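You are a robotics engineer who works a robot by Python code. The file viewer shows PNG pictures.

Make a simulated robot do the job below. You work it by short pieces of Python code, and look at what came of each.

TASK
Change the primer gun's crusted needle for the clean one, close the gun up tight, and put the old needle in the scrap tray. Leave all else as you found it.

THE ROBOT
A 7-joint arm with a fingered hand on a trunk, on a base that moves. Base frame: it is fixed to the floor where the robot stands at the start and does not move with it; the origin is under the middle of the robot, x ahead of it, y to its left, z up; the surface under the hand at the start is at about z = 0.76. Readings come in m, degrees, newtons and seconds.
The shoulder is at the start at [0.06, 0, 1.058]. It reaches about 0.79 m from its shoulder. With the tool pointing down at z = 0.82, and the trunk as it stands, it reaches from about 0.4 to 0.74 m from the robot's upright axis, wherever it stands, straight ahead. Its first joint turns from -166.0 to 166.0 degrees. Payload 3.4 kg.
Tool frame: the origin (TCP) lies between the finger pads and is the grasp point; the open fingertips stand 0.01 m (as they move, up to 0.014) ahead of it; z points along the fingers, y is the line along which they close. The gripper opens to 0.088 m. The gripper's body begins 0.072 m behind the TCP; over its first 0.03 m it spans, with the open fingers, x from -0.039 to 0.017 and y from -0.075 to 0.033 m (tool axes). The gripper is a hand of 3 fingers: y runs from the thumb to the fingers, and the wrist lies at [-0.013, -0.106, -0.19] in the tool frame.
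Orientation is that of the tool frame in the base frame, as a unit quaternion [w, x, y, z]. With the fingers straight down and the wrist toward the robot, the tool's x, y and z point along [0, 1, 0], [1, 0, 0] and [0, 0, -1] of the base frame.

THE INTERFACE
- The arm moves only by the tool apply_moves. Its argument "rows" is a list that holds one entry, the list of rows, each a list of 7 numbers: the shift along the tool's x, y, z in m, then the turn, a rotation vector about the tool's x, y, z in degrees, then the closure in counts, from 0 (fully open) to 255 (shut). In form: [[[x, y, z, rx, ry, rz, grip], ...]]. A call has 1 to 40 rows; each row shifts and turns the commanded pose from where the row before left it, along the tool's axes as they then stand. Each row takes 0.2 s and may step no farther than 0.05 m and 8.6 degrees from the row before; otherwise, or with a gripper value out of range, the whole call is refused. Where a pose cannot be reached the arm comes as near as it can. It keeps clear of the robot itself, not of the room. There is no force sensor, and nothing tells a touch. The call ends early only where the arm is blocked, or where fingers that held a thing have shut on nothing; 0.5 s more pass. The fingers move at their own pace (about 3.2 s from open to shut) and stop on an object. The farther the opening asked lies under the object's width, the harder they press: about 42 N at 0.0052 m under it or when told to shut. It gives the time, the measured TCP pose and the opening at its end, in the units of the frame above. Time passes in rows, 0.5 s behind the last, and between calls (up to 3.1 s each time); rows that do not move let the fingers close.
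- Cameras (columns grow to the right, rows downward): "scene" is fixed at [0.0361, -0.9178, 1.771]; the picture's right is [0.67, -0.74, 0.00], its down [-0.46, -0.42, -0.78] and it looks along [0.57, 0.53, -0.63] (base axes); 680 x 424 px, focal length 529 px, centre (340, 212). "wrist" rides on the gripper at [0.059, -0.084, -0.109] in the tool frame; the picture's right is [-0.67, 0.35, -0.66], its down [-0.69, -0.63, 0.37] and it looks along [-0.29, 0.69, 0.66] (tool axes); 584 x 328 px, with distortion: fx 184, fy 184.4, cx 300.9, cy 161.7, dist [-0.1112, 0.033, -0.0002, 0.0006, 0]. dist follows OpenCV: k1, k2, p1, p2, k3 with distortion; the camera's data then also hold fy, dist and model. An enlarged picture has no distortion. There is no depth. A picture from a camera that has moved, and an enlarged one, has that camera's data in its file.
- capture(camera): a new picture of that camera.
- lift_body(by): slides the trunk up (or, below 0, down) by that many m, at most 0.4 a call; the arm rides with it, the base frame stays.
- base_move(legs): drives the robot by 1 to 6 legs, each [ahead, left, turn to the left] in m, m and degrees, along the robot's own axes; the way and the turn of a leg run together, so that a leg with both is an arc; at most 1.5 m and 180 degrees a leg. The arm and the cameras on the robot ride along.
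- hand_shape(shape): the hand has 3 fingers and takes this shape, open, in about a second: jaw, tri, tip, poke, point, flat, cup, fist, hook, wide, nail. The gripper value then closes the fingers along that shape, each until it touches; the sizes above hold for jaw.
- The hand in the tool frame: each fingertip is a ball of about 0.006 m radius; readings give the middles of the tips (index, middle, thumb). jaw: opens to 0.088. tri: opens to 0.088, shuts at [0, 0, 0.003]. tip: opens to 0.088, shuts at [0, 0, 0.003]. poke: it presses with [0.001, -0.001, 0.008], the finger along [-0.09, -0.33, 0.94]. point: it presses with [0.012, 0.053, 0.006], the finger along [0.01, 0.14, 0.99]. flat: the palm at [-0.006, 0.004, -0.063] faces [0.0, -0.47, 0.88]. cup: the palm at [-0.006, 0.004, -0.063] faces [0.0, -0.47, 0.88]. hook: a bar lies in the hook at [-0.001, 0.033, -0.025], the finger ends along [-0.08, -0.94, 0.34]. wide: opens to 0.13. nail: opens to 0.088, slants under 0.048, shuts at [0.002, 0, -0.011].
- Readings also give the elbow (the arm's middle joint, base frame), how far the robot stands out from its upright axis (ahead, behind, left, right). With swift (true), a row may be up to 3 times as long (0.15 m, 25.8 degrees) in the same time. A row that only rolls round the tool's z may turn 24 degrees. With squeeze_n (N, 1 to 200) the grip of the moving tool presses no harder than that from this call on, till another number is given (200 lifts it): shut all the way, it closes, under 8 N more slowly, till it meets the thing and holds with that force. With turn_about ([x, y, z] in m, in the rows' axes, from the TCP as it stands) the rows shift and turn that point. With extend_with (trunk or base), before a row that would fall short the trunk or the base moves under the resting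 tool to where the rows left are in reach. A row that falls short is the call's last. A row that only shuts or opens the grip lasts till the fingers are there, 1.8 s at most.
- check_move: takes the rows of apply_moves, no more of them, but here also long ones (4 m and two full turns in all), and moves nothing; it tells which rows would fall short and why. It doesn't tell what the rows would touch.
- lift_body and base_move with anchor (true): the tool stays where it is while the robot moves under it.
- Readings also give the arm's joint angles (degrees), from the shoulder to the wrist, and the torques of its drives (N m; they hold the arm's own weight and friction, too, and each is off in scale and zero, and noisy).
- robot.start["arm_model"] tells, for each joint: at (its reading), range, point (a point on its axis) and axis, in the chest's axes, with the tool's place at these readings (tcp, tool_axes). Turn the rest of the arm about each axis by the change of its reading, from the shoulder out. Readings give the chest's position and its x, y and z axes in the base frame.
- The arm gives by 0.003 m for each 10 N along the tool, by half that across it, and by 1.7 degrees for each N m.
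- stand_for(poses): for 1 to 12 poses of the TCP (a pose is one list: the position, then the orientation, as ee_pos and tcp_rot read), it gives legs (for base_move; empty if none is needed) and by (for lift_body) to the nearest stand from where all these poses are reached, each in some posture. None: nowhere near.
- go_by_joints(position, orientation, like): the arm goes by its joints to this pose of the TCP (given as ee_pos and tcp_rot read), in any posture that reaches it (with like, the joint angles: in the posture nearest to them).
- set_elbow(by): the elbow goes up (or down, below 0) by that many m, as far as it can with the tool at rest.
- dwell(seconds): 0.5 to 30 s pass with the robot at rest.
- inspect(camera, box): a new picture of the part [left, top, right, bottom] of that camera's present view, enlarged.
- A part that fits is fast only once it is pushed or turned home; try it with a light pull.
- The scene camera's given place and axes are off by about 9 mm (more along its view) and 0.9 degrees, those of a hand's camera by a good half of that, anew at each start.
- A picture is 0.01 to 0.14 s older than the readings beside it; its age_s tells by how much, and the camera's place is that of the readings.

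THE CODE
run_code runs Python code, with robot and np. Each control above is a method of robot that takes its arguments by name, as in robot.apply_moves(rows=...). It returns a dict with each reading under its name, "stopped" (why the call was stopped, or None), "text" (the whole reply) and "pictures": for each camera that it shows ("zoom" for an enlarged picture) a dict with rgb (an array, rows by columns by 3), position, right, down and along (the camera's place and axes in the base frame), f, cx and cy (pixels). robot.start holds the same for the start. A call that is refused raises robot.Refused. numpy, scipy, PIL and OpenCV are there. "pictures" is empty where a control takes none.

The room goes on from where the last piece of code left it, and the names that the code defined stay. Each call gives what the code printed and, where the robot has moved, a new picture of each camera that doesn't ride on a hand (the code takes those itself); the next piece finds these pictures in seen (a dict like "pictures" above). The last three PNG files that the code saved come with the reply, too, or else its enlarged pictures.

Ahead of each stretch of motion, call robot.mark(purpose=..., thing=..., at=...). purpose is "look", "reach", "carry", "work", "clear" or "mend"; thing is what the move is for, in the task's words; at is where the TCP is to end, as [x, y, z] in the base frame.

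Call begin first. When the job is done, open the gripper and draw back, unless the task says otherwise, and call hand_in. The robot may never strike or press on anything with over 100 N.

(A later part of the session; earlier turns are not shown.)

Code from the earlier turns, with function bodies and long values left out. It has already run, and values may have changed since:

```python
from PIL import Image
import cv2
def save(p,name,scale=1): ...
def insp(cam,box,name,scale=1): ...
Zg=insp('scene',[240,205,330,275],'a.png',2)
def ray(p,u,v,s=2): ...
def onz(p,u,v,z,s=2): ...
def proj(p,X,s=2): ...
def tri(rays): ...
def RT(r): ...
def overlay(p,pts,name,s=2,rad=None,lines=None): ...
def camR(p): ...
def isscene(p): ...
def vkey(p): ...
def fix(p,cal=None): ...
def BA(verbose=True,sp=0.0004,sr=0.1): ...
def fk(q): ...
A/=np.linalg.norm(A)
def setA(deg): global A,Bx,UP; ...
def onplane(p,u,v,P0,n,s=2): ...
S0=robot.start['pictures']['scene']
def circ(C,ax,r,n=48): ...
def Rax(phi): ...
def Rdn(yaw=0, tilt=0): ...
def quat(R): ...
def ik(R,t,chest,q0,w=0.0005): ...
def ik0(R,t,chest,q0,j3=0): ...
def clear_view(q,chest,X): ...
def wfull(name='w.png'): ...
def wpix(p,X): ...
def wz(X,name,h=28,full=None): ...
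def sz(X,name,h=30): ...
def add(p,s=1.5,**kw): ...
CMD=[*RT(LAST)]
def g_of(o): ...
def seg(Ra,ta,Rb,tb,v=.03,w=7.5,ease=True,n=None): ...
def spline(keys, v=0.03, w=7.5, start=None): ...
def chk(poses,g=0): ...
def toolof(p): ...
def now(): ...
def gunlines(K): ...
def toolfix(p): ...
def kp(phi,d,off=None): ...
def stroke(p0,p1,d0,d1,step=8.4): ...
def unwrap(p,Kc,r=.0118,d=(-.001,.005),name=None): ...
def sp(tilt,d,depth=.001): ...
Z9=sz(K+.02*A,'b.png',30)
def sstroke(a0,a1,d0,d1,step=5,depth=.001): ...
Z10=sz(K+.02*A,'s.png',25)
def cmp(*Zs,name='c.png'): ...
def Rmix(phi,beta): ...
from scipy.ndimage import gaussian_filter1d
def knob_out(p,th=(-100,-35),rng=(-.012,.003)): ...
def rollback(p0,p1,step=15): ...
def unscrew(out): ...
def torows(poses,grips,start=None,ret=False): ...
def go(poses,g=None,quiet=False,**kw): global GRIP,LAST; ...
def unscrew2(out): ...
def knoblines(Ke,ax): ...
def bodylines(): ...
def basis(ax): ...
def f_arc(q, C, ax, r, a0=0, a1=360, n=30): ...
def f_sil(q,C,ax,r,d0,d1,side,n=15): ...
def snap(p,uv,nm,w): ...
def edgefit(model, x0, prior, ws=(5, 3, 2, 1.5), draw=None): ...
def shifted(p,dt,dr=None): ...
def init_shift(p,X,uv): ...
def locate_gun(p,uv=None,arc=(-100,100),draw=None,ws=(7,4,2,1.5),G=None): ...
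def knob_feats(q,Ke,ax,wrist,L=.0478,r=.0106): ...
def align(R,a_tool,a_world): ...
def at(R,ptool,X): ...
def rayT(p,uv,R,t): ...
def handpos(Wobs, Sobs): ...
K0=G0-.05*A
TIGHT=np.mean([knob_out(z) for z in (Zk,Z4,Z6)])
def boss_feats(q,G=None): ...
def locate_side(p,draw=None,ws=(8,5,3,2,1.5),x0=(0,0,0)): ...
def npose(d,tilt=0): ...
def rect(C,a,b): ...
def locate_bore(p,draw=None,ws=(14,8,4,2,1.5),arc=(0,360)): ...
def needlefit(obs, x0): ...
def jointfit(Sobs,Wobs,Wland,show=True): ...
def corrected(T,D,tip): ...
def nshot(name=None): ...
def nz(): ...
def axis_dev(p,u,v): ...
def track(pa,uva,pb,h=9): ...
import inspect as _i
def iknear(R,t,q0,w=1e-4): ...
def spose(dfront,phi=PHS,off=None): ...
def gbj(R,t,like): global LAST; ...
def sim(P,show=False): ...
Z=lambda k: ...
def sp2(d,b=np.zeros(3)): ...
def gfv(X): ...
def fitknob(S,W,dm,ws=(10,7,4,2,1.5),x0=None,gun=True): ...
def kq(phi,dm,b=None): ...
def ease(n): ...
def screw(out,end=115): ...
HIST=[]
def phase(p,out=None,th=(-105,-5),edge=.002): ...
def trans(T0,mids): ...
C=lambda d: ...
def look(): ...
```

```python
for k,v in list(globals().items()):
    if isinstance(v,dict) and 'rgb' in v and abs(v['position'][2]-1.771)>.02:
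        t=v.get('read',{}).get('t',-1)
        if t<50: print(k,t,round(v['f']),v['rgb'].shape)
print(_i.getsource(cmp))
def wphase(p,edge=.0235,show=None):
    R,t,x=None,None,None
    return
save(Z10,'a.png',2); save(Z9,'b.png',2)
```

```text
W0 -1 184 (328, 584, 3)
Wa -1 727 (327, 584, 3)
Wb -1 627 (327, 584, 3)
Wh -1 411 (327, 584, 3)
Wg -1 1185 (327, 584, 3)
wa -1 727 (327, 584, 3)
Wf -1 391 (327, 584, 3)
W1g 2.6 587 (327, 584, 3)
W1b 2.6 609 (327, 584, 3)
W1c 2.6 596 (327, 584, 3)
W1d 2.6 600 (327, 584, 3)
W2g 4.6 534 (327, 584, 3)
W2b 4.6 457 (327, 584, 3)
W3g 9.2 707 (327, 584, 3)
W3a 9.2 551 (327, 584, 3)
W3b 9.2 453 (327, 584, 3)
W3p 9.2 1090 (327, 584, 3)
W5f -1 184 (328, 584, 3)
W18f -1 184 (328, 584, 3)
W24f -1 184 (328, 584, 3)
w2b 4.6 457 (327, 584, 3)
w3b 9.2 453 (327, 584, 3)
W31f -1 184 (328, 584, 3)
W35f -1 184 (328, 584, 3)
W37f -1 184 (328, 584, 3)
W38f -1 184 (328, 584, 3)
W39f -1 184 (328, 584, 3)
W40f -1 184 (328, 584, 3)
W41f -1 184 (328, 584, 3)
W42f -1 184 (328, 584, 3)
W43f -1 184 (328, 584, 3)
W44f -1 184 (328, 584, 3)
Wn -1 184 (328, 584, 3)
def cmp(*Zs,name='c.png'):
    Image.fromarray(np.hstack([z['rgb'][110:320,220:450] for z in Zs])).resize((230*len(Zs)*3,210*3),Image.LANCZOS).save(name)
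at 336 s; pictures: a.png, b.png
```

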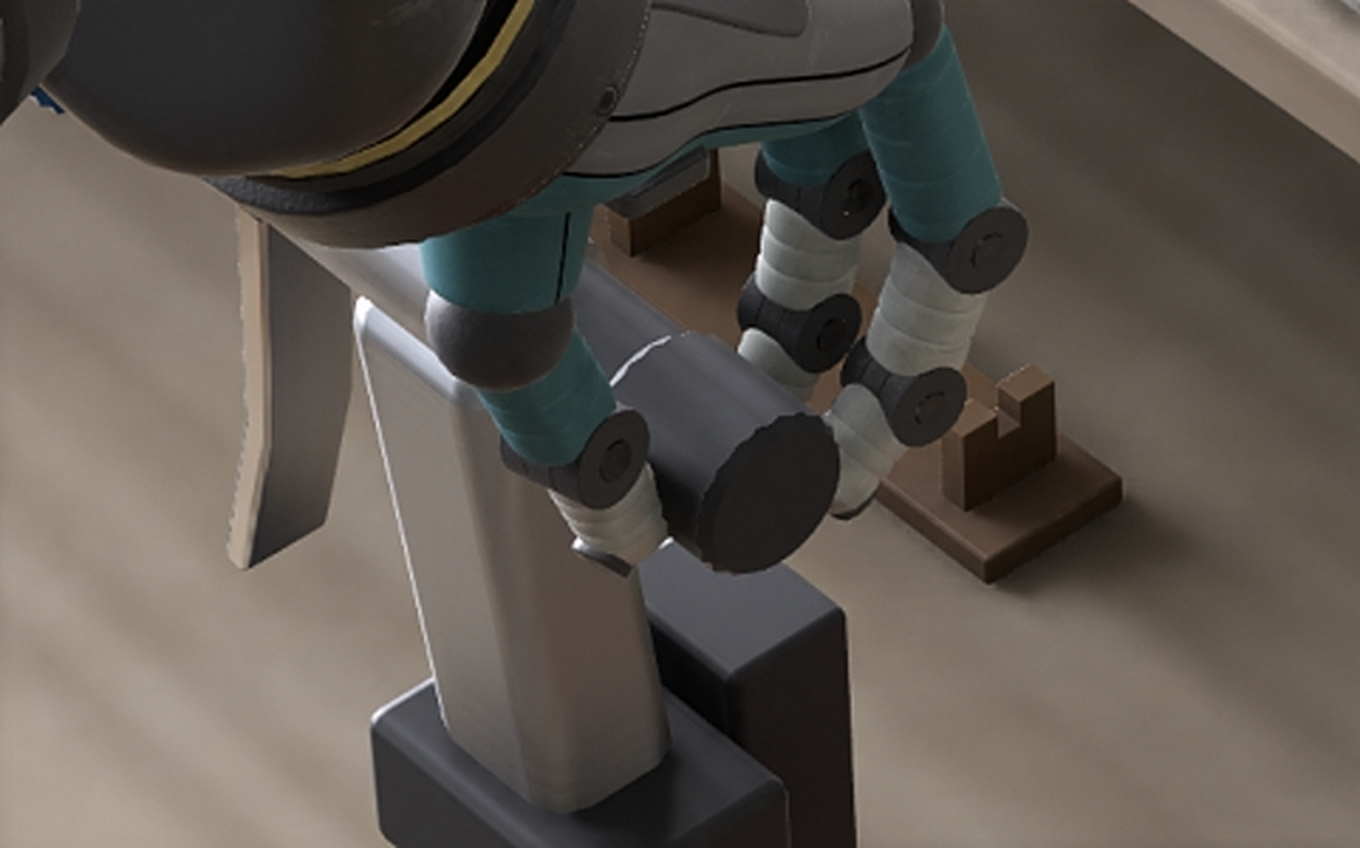

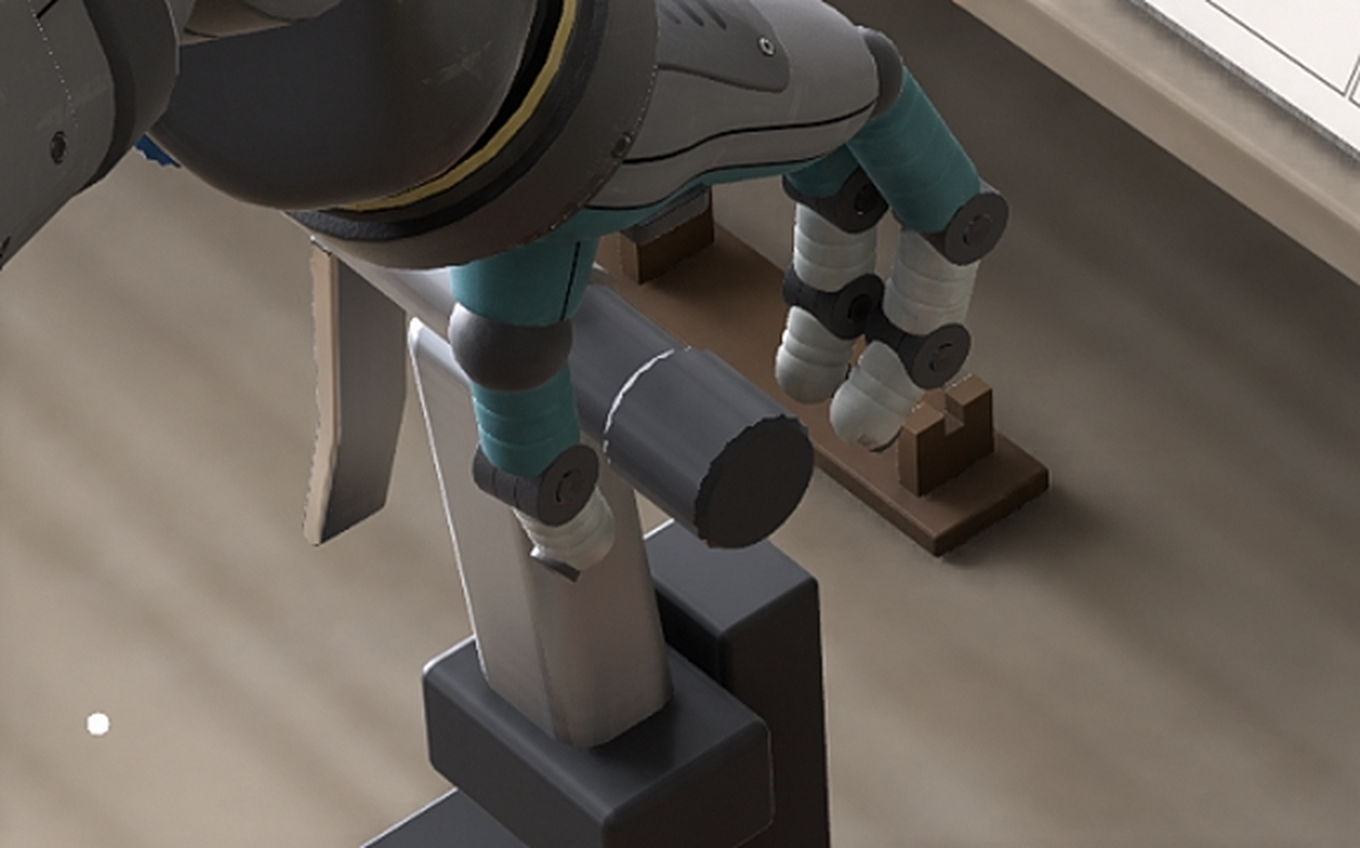

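```python
robot.mark(purpose='clear',thing='rear knob of the primer gun',at=[float(v) for v in CMD[1]])
r=go([tuple(CMD)],g_of(.04))
W22=look()
def samebox(Z):
    s=Z['f']/S0['f']; l=S0['cx']-Z['cx']/s; t=S0['cy']-Z['cy']/s; h,w=Z['rgb'].shape[:2]
    return insp('scene',[float(l),float(t),float(l+w/s),float(t+h/s)],'tmp.png',1)
def endpos(p,th=(100,150),r=.0106):
    q=fix(p); T=np.radians(np.linspace(*th,80)); ds=np.arange(-.002,.002,.00002)
    X=K0+(ds[:,None,None])*A+r*(np.cos(T)[None,:,None]*UP+np.sin(T)[None,:,None]*Bx)
    uv=proj(q,X.reshape(-1,3),1).reshape(len(ds),len(T),2).astype(np.float32)-.5
    g=cv2.remap(p['rgb'].mean(2).astype(np.float32),uv[...,0],uv[...,1],cv2.INTER_LINEAR).mean(1)
    d=np.abs(gaussian_filter1d(g,6,order=1))**2; return round(-(d*ds).sum()/d.sum()*1e3,3)
for nm in ('Zk','Zg','Z9','Z4'):
    Z=globals()[nm]; N=samebox(Z); print(nm,'was',round(knob_out(Z)-TIGHT,2),phase(Z),endpos(Z),'now',round(knob_out(N)-TIGHT,2),phase(N),endpos(N),round(Z['cx']-N['cx'],2),round(Z['cy']-N['cy'],2))
    if nm=='Z9': cmp(Z,N,name='c.png')
print([endpos(S) for S in HIST[-8:]])
```

```text
t 337.4 stopped None pos [ 0.6417 -0.2627  0.9629] err mm [-1.1  0.1  0.6] deg [ 0.08 -0.09  0.08] open 0.0408
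  q [-5.4, 22.7, 17.9, 78.8, -29.3, 48.2, 38.5] tq [-0.1, -10.31, 0.92, -5.55, -0.25, -0.28, 0.05] tips [[0.0051, 0.0277, 0.0044], [-0.0086, 0.0271, 0.0032], [-0.0002, -0.0283, 0.003]] chest z 0.948
out 0.07 phase (np.float64(15.3), np.float64(0.196)) (np.float64(15.2), np.float64(0.177))
Zk was -0.01 (np.float64(14.9), np.float64(0.229)) 0.026 now 0.07 (np.float64(15.0), np.float64(0.228)) 0.112 0.2 -0.1
Zg was -0.07 (np.float64(14.8), np.float64(0.245)) -0.107 now -0.07 (np.float64(15.5), np.float64(0.219)) -0.099 0.0 0.0
Z9 was 0.03 (np.float64(11.1), np.float64(0.12)) 0.111 now 0.05 (np.float64(15.7), np.float64(0.189)) 0.109 0.0 0.0
Z4 was -0.01 (np.float64(14.9), np.float64(0.228)) 0.065 now 0.03 (np.float64(15.4), np.float64(0.18)) 0.08 0.0 0.0
[np.float64(0.585), np.float64(0.169), np.float64(0.129), np.float64(0.144), np.float64(0.15), np.float64(0.133), np.float64(0.151), np.float64(0.147)]
at 337 s; pictures: scene, wz.png, c.png, tmp.png
```

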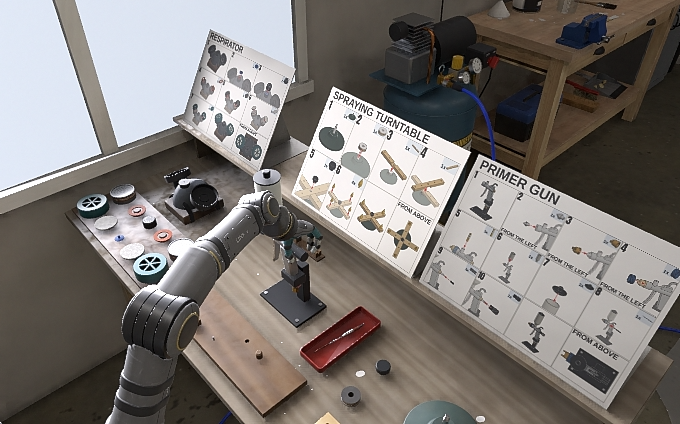

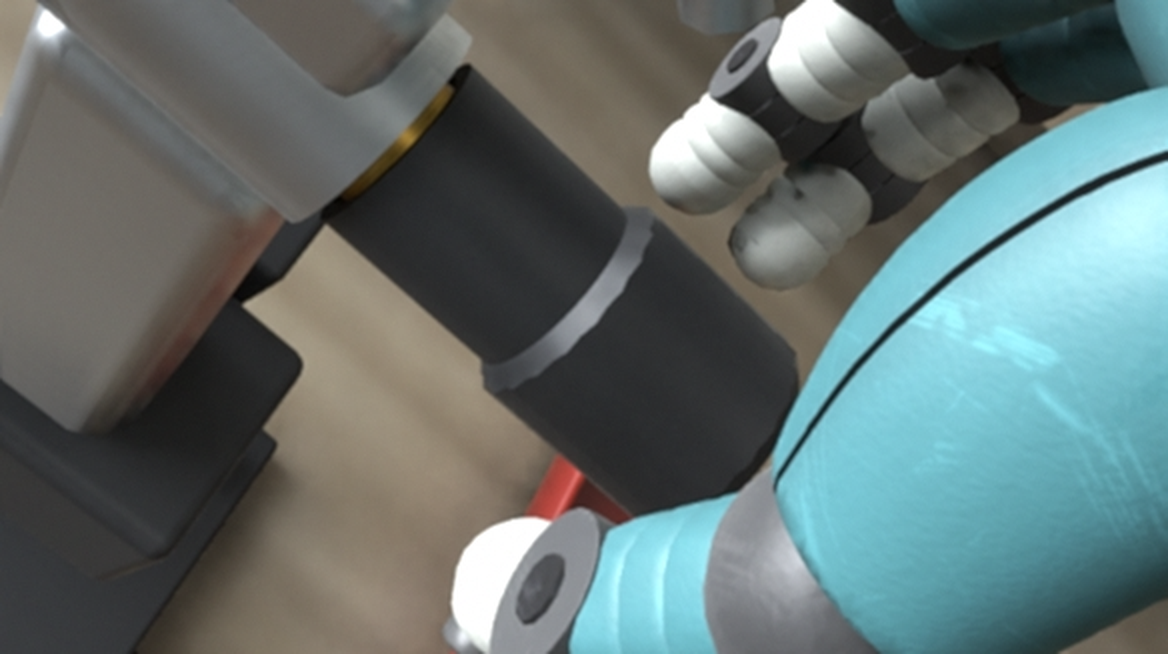

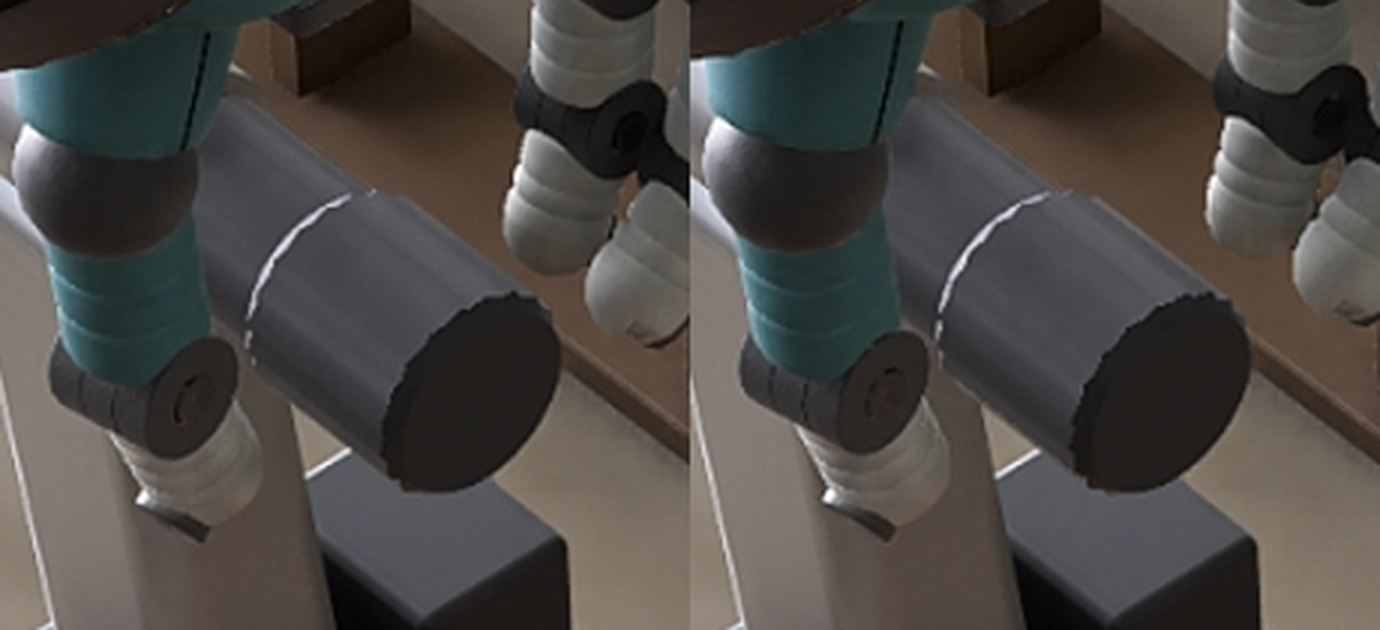

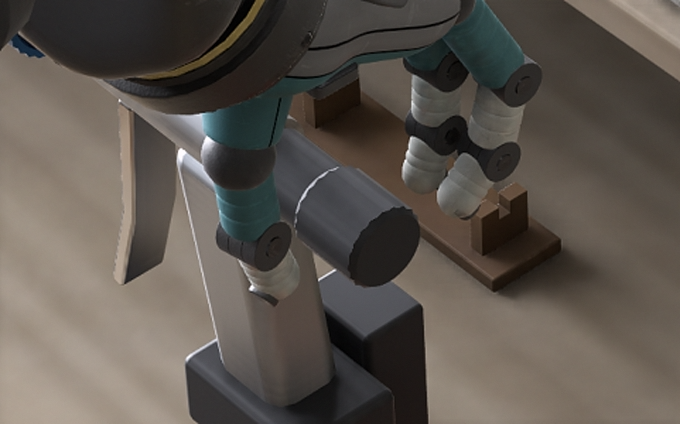

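```python
tf=np.array([.56,-.42,1.0])
P=spline([sp(0,-.03,.006),(Rdn(0),tf)],v=.028); c=chk(P,g_of(.06))
if 'every row is in reach' in c['text']:
    robot.mark(purpose='clear',thing='primer gun',at=[float(v) for v in tf])
    r=go(P,[g_of(.04)]*2+[g_of(.07)]*(len(P)-2))
p=robot.capture(camera='scene')['pictures']['scene']
Image.fromarray(np.vstack([S0['rgb'],p['rgb']])).resize((1020,1272),Image.LANCZOS).save('cmp.png')
N=samebox(Zg); Image.fromarray(np.hstack([Zg['rgb'],N['rgb']])).save('gun.png'); print(phase(N),endpos(N),endpos(Zg))
sz(np.array([.60,-.29,.79]),'z.png',85)
```

```text
every row is in reach
fingertips at the last pose, as now bent (base frame): [[0.587, -0.417, 0.996], [0.586, -0.431, 0.997], [0.532, -0.418, 0.997]]
t 339.5 stopped None pos [ 0.5607 -0.4213  0.9999] err mm [ 0.7 -1.3 -0.1] deg [ 0.07 -0.25  0.08] open 0.0708
  q [17.6, -2.8, 14.5, 102.8, -0.7, 42.8, 2.4] tq [0.26, -6.1, -0.03, -5.88, -0.03, -0.31, -0.01] tips [[0.0048, 0.0404, 0.0039], [-0.0086, 0.0409, 0.0037], [-0.0002, -0.0426, 0.003]] chest z 0.948
(np.float64(9.9), np.float64(2.831)) 0.082 -0.107
at 339 s; pictures: scene, tmp.png, gun.png, z.png
```

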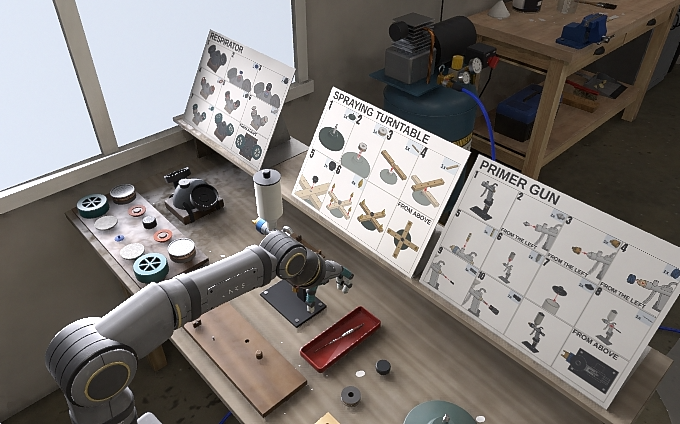

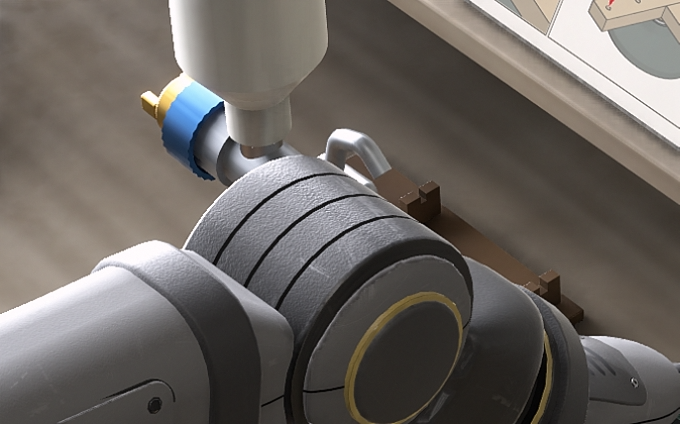

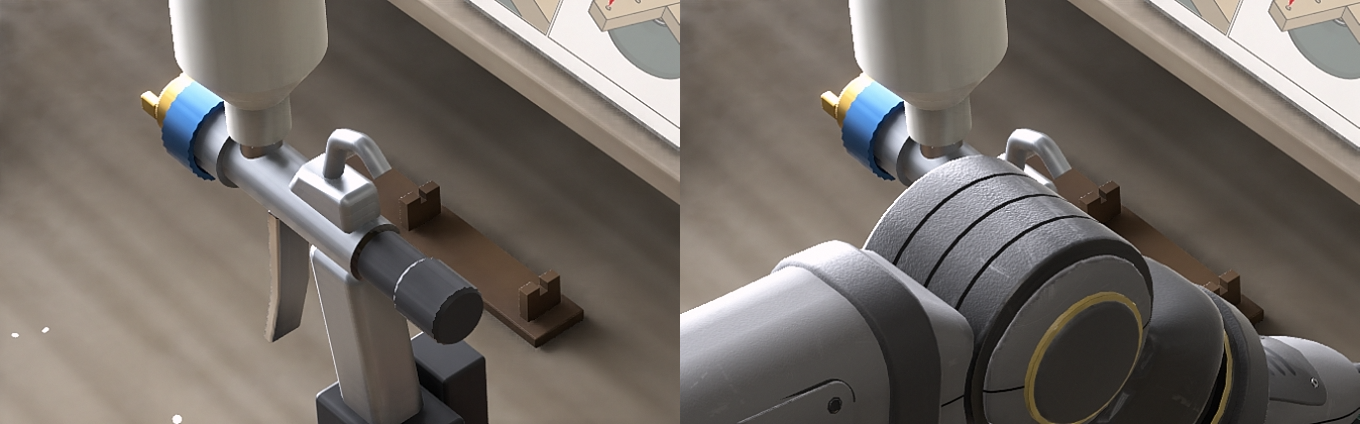

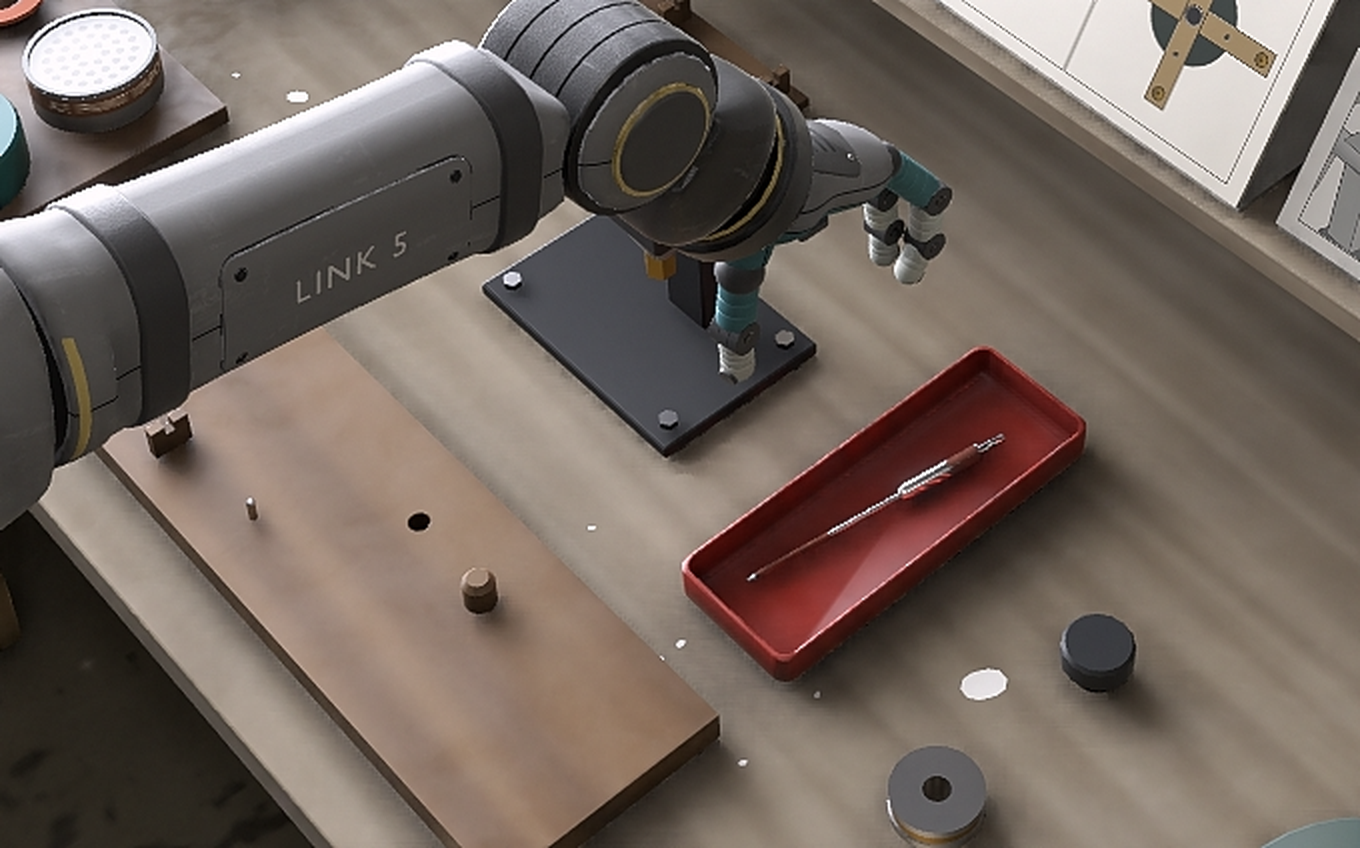

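```python
wz(K0+.05*A,'wfinal.png',55)
Image.fromarray(np.vstack([S0['rgb'],p['rgb']])).resize((1020,1272),Image.LANCZOS).save('cmp2.png')
```

```text
at 339 s; pictures: wfinal.png, cmp2.png
```

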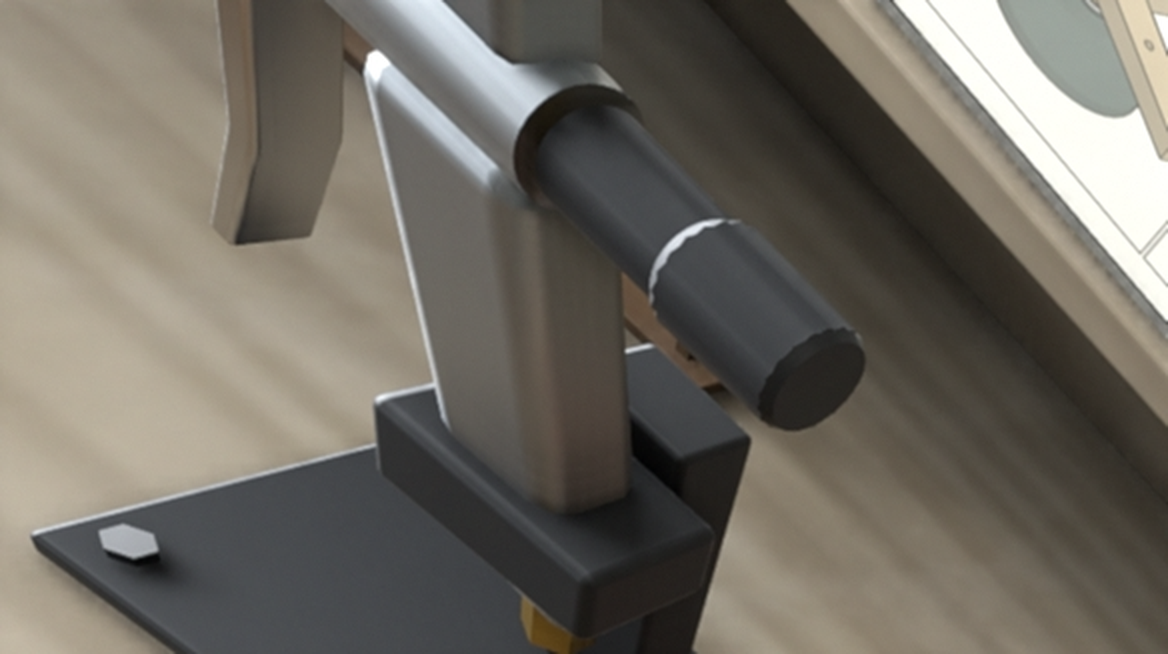

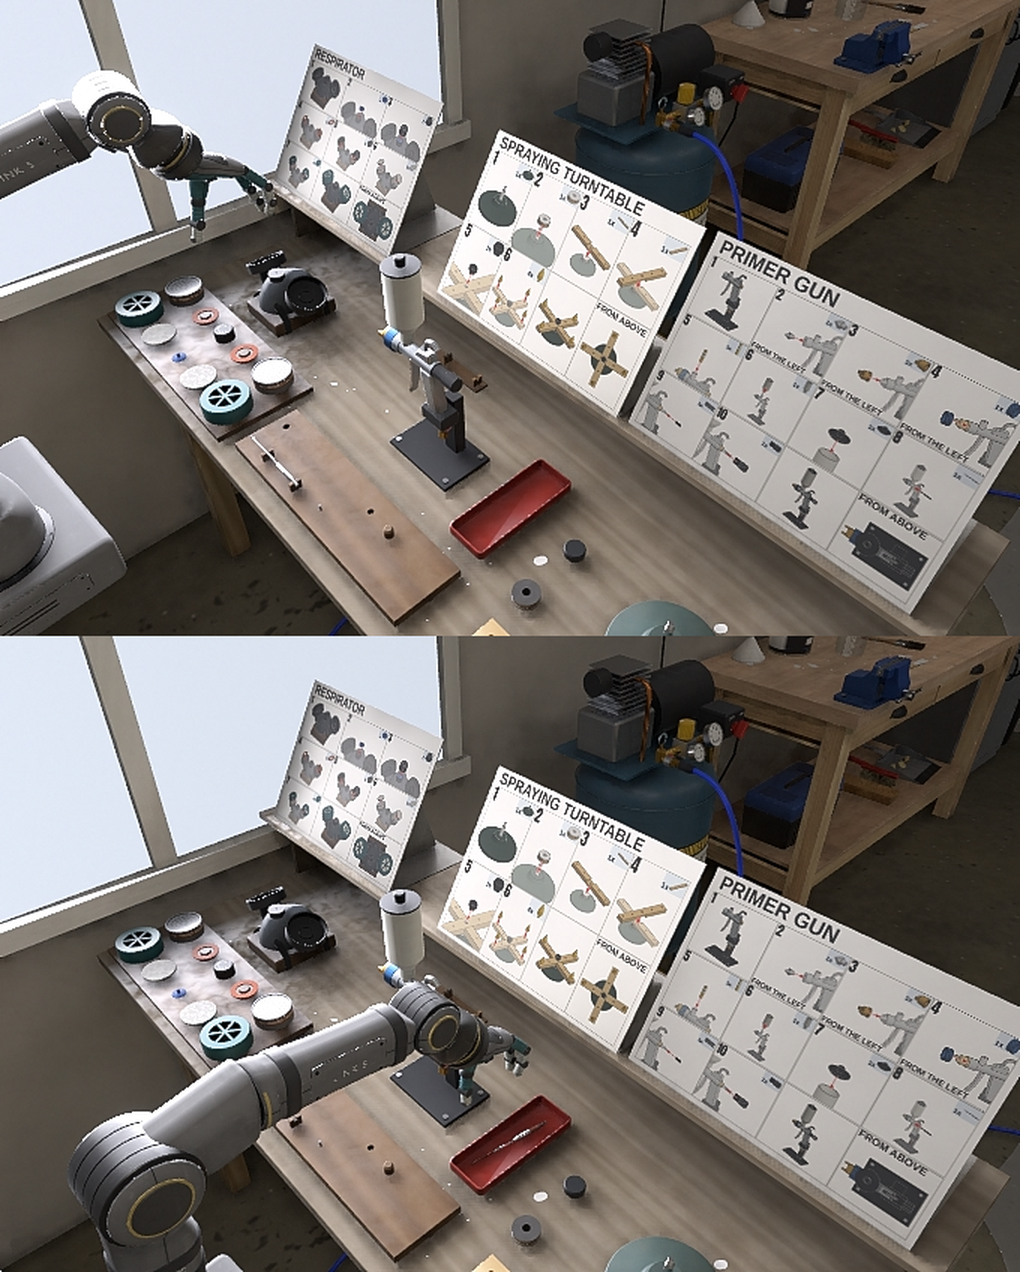

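Request:
hand_in()

```text
Handed in.
```

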